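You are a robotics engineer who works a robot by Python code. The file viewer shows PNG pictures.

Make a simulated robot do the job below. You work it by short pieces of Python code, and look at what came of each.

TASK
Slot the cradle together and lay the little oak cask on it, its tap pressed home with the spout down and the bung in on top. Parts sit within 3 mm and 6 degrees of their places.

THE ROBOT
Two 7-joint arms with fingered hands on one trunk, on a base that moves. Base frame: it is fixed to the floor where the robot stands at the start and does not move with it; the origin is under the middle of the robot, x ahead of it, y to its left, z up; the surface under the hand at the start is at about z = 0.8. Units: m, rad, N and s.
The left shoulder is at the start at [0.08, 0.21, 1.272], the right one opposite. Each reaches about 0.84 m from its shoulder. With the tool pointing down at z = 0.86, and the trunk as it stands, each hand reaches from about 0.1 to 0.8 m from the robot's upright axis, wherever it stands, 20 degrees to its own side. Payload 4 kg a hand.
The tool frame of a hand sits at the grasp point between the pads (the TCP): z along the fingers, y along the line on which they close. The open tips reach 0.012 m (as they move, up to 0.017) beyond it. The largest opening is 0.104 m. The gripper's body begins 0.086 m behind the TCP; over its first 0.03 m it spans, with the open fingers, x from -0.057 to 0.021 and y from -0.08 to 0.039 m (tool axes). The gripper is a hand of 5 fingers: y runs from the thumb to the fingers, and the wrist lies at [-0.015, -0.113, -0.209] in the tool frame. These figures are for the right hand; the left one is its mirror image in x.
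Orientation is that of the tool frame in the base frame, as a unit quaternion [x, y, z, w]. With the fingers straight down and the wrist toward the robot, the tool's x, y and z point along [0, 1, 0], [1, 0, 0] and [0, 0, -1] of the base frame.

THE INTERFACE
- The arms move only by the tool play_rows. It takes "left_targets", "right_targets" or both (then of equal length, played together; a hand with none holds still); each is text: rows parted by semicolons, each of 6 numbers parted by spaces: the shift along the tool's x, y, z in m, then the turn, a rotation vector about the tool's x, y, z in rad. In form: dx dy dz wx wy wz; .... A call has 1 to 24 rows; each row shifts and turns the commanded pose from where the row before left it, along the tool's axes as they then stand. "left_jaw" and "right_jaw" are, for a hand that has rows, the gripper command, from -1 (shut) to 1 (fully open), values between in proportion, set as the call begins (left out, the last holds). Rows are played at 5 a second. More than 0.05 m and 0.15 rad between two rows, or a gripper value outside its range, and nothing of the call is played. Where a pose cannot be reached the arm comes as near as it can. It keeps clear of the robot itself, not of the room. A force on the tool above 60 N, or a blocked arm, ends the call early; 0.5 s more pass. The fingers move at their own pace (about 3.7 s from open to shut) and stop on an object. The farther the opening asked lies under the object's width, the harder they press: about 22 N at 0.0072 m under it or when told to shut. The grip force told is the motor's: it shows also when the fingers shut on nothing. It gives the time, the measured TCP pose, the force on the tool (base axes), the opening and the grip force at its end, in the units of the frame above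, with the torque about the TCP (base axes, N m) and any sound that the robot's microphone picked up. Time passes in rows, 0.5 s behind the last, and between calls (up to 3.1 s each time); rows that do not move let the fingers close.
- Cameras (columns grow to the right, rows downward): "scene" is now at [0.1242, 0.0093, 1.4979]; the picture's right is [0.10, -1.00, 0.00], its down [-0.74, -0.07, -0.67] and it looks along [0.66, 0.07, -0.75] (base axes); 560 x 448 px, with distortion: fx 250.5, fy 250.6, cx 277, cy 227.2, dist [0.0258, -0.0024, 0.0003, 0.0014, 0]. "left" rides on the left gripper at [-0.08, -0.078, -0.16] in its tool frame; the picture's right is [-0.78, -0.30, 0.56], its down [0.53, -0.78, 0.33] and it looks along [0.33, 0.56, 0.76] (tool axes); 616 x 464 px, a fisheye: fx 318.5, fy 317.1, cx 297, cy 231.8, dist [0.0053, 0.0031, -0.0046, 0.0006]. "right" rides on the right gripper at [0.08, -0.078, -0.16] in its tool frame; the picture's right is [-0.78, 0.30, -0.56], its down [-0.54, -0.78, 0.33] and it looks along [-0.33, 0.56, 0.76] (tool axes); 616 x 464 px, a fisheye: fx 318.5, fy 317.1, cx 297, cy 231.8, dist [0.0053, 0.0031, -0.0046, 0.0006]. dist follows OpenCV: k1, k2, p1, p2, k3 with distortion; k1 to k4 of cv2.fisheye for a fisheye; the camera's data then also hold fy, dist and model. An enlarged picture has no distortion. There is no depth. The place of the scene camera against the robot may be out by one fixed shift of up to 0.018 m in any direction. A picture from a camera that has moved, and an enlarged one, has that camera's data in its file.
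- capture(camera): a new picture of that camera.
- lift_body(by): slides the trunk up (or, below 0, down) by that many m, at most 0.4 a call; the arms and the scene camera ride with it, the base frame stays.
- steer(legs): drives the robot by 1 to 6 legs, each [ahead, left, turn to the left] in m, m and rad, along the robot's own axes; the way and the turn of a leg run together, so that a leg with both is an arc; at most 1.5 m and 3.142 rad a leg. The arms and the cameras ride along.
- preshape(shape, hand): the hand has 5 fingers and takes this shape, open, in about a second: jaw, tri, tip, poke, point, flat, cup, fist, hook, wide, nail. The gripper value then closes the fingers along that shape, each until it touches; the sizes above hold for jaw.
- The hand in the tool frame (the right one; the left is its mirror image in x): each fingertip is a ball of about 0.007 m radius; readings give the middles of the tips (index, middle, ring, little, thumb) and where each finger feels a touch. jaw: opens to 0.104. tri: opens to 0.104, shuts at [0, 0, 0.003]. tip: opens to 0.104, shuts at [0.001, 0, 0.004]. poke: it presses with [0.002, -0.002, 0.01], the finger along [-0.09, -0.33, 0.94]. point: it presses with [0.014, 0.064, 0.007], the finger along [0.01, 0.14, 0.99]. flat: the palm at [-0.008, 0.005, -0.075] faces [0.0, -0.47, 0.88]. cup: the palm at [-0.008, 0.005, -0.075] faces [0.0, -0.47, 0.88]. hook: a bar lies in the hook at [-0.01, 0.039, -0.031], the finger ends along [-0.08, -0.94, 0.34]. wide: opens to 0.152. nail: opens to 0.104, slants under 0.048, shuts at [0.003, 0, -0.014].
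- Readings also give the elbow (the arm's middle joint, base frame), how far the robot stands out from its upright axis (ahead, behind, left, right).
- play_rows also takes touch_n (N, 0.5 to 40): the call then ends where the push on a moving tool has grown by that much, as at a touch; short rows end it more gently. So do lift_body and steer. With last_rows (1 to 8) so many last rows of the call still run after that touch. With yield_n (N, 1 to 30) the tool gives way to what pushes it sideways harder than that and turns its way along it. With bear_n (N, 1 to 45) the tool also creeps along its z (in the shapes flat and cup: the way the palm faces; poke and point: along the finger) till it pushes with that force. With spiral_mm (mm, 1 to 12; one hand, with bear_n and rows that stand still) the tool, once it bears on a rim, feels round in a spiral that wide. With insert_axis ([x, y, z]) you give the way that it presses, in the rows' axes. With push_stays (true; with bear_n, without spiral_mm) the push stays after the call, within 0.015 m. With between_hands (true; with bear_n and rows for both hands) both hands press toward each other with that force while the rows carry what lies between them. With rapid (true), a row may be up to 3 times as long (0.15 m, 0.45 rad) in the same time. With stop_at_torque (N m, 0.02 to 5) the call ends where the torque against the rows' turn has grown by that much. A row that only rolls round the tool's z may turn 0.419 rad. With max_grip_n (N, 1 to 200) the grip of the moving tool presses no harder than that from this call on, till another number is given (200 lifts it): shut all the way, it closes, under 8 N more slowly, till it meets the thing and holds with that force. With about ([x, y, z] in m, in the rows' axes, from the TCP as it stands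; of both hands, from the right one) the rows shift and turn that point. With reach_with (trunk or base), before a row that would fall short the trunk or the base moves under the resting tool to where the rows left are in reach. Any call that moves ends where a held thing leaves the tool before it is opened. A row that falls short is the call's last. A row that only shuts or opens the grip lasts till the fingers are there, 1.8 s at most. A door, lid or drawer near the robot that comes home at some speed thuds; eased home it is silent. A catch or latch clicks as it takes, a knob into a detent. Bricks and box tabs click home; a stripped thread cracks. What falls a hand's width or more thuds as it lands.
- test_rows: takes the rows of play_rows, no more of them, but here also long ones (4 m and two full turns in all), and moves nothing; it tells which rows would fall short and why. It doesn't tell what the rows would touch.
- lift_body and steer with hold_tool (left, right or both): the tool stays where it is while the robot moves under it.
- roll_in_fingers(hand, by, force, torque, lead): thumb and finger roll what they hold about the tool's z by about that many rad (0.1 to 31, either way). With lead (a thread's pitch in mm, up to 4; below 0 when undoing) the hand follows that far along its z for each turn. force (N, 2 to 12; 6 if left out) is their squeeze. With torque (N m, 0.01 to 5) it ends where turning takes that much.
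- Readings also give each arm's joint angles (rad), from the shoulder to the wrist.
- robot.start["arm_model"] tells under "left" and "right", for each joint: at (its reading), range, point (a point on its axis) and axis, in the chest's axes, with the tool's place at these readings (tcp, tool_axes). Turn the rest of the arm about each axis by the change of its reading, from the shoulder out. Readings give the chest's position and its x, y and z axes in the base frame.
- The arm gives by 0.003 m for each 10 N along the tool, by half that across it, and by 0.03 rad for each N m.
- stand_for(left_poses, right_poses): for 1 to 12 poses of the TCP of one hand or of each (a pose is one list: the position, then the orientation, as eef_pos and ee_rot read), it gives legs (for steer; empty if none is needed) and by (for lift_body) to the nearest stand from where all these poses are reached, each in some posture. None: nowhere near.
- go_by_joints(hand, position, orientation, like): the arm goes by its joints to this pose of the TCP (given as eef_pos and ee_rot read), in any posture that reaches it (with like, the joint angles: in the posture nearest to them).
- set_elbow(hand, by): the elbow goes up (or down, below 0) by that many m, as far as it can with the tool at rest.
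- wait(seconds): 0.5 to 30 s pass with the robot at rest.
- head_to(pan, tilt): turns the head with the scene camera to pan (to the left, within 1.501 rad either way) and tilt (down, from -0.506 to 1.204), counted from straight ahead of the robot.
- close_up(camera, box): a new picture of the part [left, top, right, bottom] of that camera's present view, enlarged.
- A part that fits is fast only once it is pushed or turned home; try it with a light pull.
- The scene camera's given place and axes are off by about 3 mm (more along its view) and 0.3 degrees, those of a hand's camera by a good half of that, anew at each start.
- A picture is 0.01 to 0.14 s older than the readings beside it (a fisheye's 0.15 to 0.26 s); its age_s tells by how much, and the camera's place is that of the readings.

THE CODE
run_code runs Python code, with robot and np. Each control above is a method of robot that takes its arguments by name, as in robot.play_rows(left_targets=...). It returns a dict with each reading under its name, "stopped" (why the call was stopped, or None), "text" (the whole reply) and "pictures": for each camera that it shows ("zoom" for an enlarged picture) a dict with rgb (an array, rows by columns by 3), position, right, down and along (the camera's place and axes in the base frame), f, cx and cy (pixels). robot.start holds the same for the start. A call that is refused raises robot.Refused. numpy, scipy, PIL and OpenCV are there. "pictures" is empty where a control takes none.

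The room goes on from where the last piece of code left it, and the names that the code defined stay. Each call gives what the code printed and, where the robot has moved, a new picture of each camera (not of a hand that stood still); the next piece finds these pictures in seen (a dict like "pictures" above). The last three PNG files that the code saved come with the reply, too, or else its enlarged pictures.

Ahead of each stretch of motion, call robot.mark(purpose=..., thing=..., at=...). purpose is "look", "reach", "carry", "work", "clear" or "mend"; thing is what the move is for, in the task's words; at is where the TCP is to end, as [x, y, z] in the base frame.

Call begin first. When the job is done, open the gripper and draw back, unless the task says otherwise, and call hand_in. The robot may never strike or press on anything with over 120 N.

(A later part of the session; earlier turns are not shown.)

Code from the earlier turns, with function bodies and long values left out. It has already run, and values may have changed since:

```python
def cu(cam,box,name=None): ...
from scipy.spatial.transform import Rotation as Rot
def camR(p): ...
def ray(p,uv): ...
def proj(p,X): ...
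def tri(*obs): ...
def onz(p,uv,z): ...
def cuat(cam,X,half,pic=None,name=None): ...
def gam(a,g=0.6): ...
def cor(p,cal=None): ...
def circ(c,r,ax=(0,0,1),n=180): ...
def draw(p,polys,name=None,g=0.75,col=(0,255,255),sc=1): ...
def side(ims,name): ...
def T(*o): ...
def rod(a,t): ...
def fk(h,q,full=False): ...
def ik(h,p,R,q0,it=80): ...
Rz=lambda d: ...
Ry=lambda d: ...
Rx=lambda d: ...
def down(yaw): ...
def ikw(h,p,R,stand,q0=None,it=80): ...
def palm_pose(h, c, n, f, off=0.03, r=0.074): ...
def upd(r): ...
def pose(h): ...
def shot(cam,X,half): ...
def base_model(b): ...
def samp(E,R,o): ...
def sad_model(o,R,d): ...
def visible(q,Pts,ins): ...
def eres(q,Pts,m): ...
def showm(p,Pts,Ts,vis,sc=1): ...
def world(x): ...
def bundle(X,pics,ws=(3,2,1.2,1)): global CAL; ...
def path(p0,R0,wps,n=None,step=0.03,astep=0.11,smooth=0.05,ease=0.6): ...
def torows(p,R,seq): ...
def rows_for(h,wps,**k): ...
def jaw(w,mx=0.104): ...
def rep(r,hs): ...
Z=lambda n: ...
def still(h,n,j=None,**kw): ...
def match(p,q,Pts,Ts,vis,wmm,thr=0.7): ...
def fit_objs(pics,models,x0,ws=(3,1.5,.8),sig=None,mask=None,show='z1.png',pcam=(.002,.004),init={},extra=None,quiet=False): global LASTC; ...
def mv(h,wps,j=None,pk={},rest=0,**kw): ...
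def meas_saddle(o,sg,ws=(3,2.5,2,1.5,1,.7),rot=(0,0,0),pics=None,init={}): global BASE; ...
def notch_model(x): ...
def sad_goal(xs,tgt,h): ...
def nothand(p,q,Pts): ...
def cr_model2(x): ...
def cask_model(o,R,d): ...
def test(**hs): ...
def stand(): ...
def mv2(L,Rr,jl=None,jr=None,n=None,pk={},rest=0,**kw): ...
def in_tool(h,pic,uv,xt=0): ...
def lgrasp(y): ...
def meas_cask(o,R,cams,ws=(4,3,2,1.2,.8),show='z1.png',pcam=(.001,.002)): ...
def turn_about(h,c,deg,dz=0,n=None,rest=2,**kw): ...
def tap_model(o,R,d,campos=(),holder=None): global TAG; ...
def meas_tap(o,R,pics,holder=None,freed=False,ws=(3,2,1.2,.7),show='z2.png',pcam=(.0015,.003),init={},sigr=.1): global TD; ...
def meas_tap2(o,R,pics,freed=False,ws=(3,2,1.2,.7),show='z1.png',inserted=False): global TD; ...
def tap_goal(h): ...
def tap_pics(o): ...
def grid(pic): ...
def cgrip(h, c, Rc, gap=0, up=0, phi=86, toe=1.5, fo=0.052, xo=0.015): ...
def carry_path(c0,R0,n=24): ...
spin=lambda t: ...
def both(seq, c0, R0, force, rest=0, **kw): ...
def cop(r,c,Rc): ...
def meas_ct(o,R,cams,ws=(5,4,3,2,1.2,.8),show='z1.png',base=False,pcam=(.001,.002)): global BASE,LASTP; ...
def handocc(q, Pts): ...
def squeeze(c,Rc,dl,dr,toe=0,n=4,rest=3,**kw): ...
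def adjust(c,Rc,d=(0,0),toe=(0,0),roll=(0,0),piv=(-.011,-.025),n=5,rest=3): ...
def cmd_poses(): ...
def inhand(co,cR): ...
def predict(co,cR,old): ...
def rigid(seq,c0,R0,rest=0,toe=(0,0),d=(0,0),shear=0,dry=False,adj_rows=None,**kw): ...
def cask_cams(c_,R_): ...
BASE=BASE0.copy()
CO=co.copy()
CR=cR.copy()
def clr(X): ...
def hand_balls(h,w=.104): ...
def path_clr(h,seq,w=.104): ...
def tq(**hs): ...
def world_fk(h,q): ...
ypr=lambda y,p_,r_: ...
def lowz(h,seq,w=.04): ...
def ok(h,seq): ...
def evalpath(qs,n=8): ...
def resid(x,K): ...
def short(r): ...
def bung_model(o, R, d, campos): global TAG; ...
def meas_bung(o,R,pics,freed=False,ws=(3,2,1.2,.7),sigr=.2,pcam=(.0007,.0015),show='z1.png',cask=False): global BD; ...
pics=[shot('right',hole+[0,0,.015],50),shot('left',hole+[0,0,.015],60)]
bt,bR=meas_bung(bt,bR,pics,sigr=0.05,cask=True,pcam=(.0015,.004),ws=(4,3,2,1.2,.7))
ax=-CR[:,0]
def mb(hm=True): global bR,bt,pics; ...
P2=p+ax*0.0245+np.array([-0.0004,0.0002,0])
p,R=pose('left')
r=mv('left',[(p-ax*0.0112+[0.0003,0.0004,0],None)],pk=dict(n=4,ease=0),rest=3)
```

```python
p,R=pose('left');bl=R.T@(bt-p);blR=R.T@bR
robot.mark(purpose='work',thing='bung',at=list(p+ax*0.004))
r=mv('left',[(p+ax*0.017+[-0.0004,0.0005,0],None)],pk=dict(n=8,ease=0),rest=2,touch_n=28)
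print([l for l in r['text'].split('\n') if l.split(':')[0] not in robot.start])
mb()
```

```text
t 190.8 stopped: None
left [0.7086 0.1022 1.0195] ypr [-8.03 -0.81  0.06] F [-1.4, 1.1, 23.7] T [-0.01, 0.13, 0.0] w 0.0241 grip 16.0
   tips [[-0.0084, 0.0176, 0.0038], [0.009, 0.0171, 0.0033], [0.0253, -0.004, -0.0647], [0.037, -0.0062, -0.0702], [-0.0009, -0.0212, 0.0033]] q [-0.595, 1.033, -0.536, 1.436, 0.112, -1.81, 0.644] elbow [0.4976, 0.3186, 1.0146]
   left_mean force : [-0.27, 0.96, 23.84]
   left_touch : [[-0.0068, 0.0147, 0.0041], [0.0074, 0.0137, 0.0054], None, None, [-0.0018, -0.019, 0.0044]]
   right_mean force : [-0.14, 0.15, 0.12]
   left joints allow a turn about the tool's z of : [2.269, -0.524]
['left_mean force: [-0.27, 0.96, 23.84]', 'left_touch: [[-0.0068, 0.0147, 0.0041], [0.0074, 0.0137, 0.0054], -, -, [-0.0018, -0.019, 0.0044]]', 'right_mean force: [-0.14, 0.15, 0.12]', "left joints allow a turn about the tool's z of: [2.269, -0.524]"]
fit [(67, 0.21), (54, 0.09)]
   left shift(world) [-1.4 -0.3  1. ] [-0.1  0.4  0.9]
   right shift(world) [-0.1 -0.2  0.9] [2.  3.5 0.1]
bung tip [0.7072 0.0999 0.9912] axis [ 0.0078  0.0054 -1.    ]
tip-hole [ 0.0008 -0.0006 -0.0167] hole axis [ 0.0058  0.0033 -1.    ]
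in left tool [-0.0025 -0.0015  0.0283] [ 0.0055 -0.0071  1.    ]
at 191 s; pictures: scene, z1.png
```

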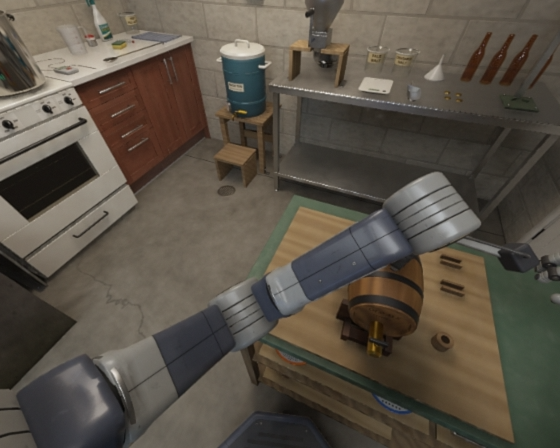

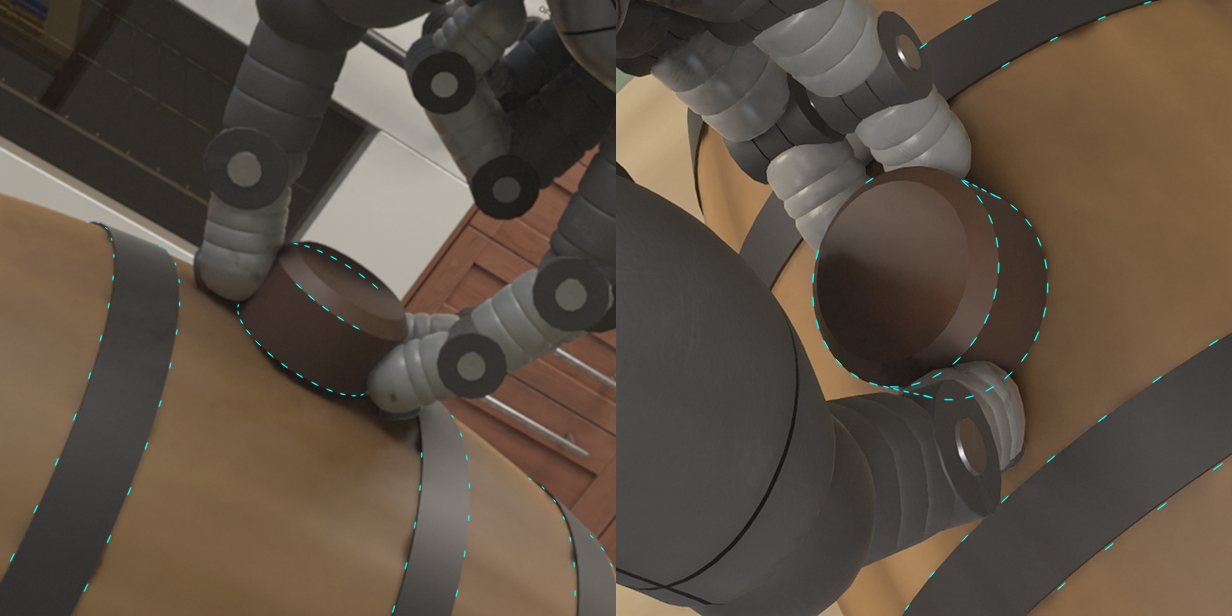

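```python
p,R=pose('left')
robot.mark(purpose='clear',thing='bung',at=list(p-ax*0.001))
r=mv('left',[(p-ax*0.0125,None)],pk=dict(n=3,ease=0))
assert not short(r)
r=still('left',2,j=jaw(0.052))
pL,RL=pose('left')
PL2=np.array([0.66,0.30,1.09]);RL2=Rx(-35)@down(-35)
wL=[(pL+[0,0,.04],None,2),(pL+[-0.01,0.07,.07],Rx(-15)@down(-15)),(PL2,RL2)]
sL=path(pL,RL,wL,n=12);tq(left=sL);print(path_clr('left',sL,0.052))
```

```text
t 191.7 stopped: None
left [0.7081 0.101  1.0199] ypr [-8.19  0.03  0.48] F [-1.3, 1.4, 4.0] T [-0.01, 0.01, 0.01] w 0.0238 grip 16.7
   tips [[-0.0084, 0.0176, 0.0038], [0.009, 0.0171, 0.0033], [0.0253, -0.004, -0.0647], [0.037, -0.0062, -0.0702], [-0.0004, -0.0217, 0.0037]] q [-0.6, 1.044, -0.534, 1.428, 0.115, -1.827, 0.641] elbow [0.4984, 0.3231, 1.0177]
   left_touch : [[-0.0071, 0.0134, 0.0043], [0.0059, 0.0131, 0.0036], None, None, [0.0003, -0.016, 0.0021]]
   left joints allow a turn about the tool's z of : [2.269, -0.524]
t 193.9 stopped: None
left [0.708  0.1009 1.0203] ypr [-8.19  0.21  0.63] F [-0.1, 0.2, -0.9] T [-0.01, 0.04, -0.02] w 0.0516 grip 0.1
   tips [[-0.0093, 0.0331, 0.0041], [0.0094, 0.0336, 0.0044], [0.0247, -0.0074, -0.0564], [0.0368, -0.0086, -0.0615], [0.0008, -0.034, 0.0032]] q [-0.6, 1.045, -0.534, 1.428, 0.117, -1.829, 0.641] elbow [0.4984, 0.3231, 1.0177]
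   left_mean force : [0.06, 0.29, 0.08]
   right_mean force : [-0.16, -0.06, 0.24]
   left joints allow a turn about the tool's z of : [2.269, -0.524]
    every row is in reach
[8, 19, 33, 45, 58, 74, 88, 101, 117, 135, 150, 161]
at 194 s; pictures: scene, left
```

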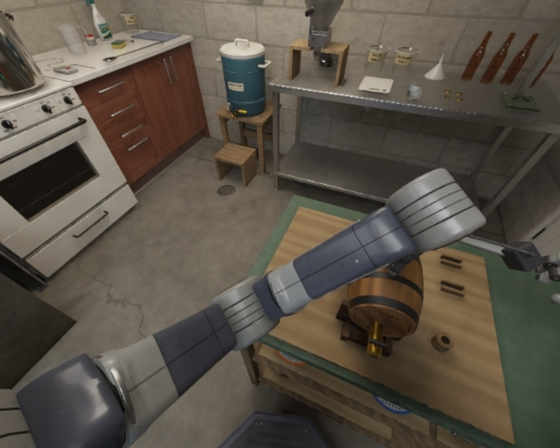

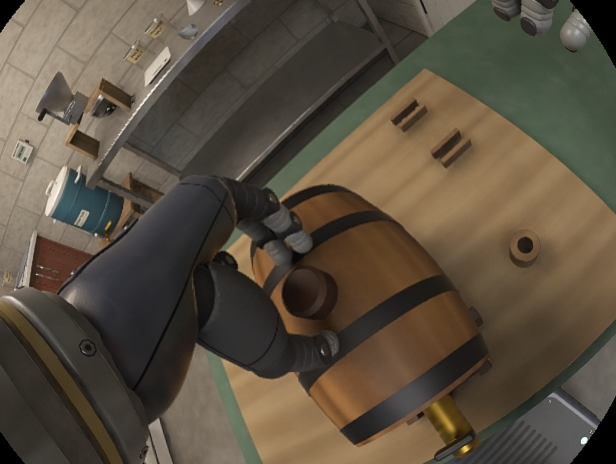

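```python
robot.mark(purpose='clear',thing='bung',at=list(PL2))
r=mv('left',wL,pk=dict(n=12),rest=2)
print(short(r))
X=CO+[-0.02,0,-0.025]
ims=[shot('right',X,135),shot('scene',X,90),shot('left',X,130)]
side([gam(q['rgb']) for q in ims],'v.png')
```

```text
t 197.2 stopped: None
left [0.6604 0.3012 1.0874] ypr [-29.71 -19.2  -29.9 ] F [-0.5, 1.0, 0.8] T [0.05, -0.05, 0.0] w 0.0517 grip 0.0
   tips [[-0.0093, 0.0331, 0.0041], [0.0094, 0.0336, 0.0044], [0.025, -0.007, -0.0551], [0.0359, -0.0073, -0.0626], [0.0008, -0.034, 0.0032]] q [-0.024, 0.749, 0.031, 1.827, 1.066, -1.836, -0.014] elbow [0.4377, 0.4381, 0.9507]
   left_mean force : [-0.14, 0.48, 0.31]
   right_mean force : [-0.15, 0.08, 0.02]
   left joints allow a turn about the tool's z of : [2.793, -3.142]
False
at 197 s; pictures: scene, left, v.png
```

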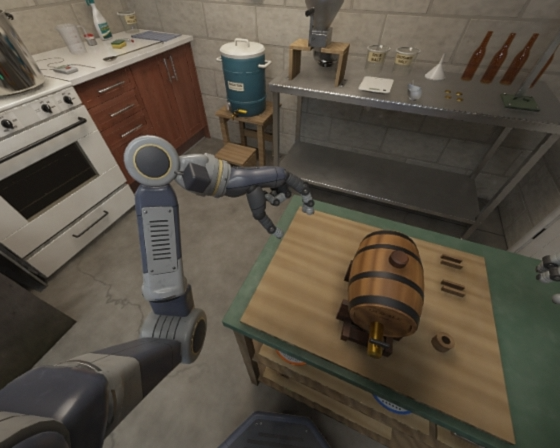

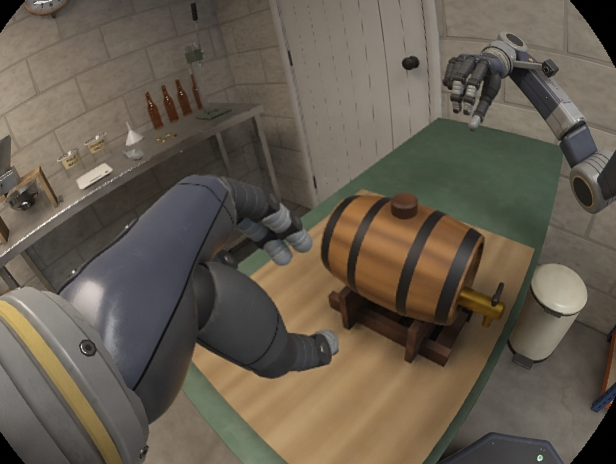

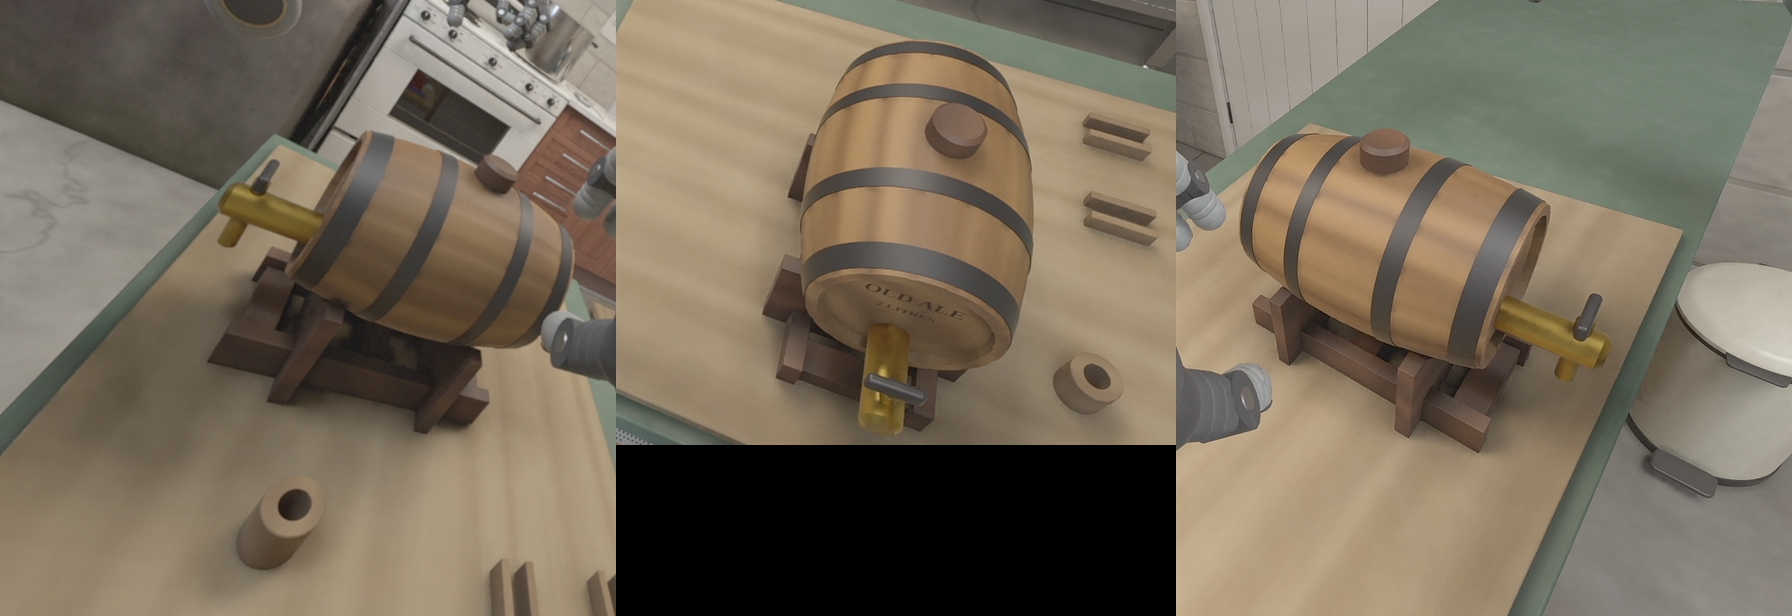

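```python
CO2,CR2=meas_ct(CO,CR,[('right',X,125),('scene',X,85),('left',X,115)],base=True,ws=(3,2,1.2,.8))
Rb=Rz(np.degrees(BASE[2]));d=Rb.T@(CO2-np.r_[BASE[:2],0])
print('cask offset in cradle mm',(d[:2]*1000).round(2),'z',CO2[2])
Rn=Rb@np.array([[0,0,-1],[0,1,0],[1,0,0.]])
print('angle off deg',np.degrees(Rot.from_matrix(CR2@Rn.T).as_rotvec()).round(2))
CO,CR=CO2,CR2;hole=CO+CR@[0.0722,0,0]
pics=[shot('right',hole+[0,0,.005],50),shot('scene',hole+[0,0,.005],45),shot('left',hole+[0,0,.005],50)]
for q in pics:q['hm']=np.zeros(q['rgb'].shape[:2],bool)
bt,bR=meas_bung(bt,bR,pics,sigr=0.05,cask=True,pcam=(.0015,.004),ws=(3,2,1.2,.7),show='z2.png')
print('tip-hole',bt-hole,'tilt deg',np.degrees(np.arccos(-bR[:,2]@CR[:,0])))
```

```text
fit [(443, 0.52), (391, 0.46), (443, 0.55)]
   left shift(world) [ 0.2 -0.8  1. ] [-1.2  0.8  0.1]
   right shift(world) [-0.1  1.   0.3] [-0.3 -0.   0.2]
   scene shift(world) [-0.1 -0.2 -0.3] [-1.6  1.6 -0.3]
cask [0.7073 0.1006 0.9356] axis [-0.9985 -0.0551 -0.0062] bung dir [-0.0059 -0.0063  1.    ]
base [0.7059 0.1006] 2.4092205374648263
cask offset in cradle mm [ 1.33 -0.05] z 0.9356205336257261
angle off deg [ 0.36 -0.34  0.75]
fit [(98, 0.16), (164, 0.26), (99, 0.11)]
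   left shift(world) [-0.6  0.4  1.5] [-2.8  1.   1.4]
   right shift(world) [-0.6 -0.5  0.7] [ 1.4  4.2 -0.7]
   scene shift(world) [-0.4 -0.2  0.1] [-0.7  1.6 -1.2]
bung tip [0.7076 0.0998 0.9911] axis [ 0.003   0.0008 -1.    ]
tip-hole [ 0.0007 -0.0003 -0.0167] tilt deg 0.35745428229003473
at 197 s; pictures: z1.png, z2.png
```

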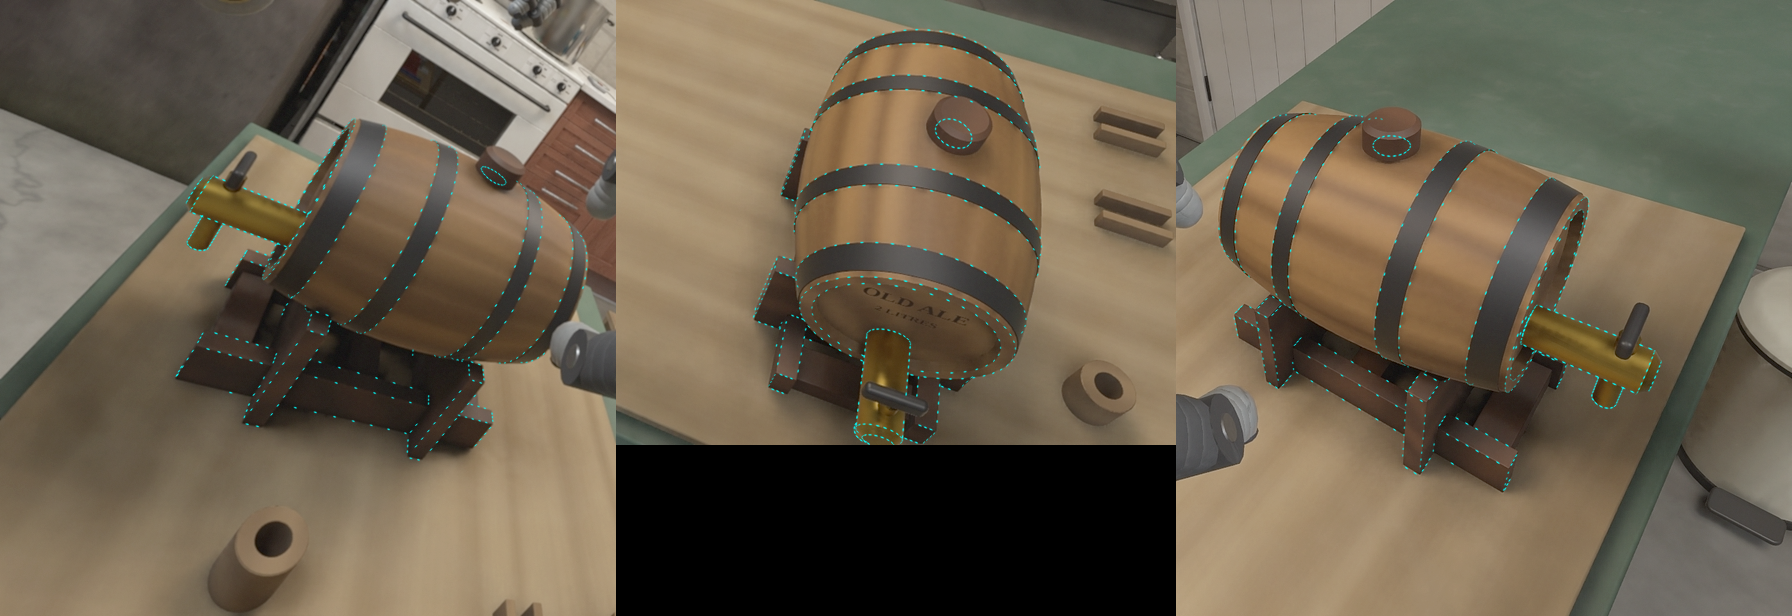

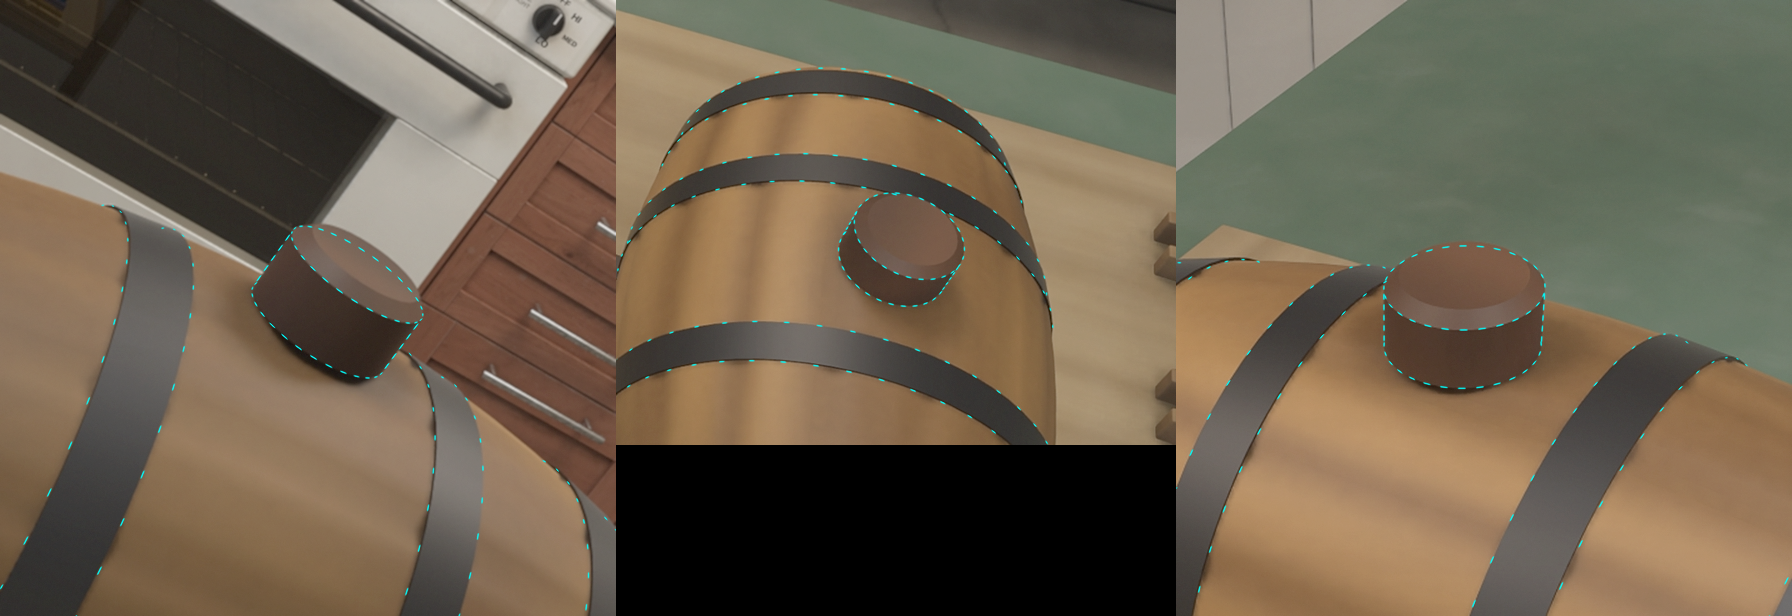

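Request:
hand_in()

```text
Handed in.
```

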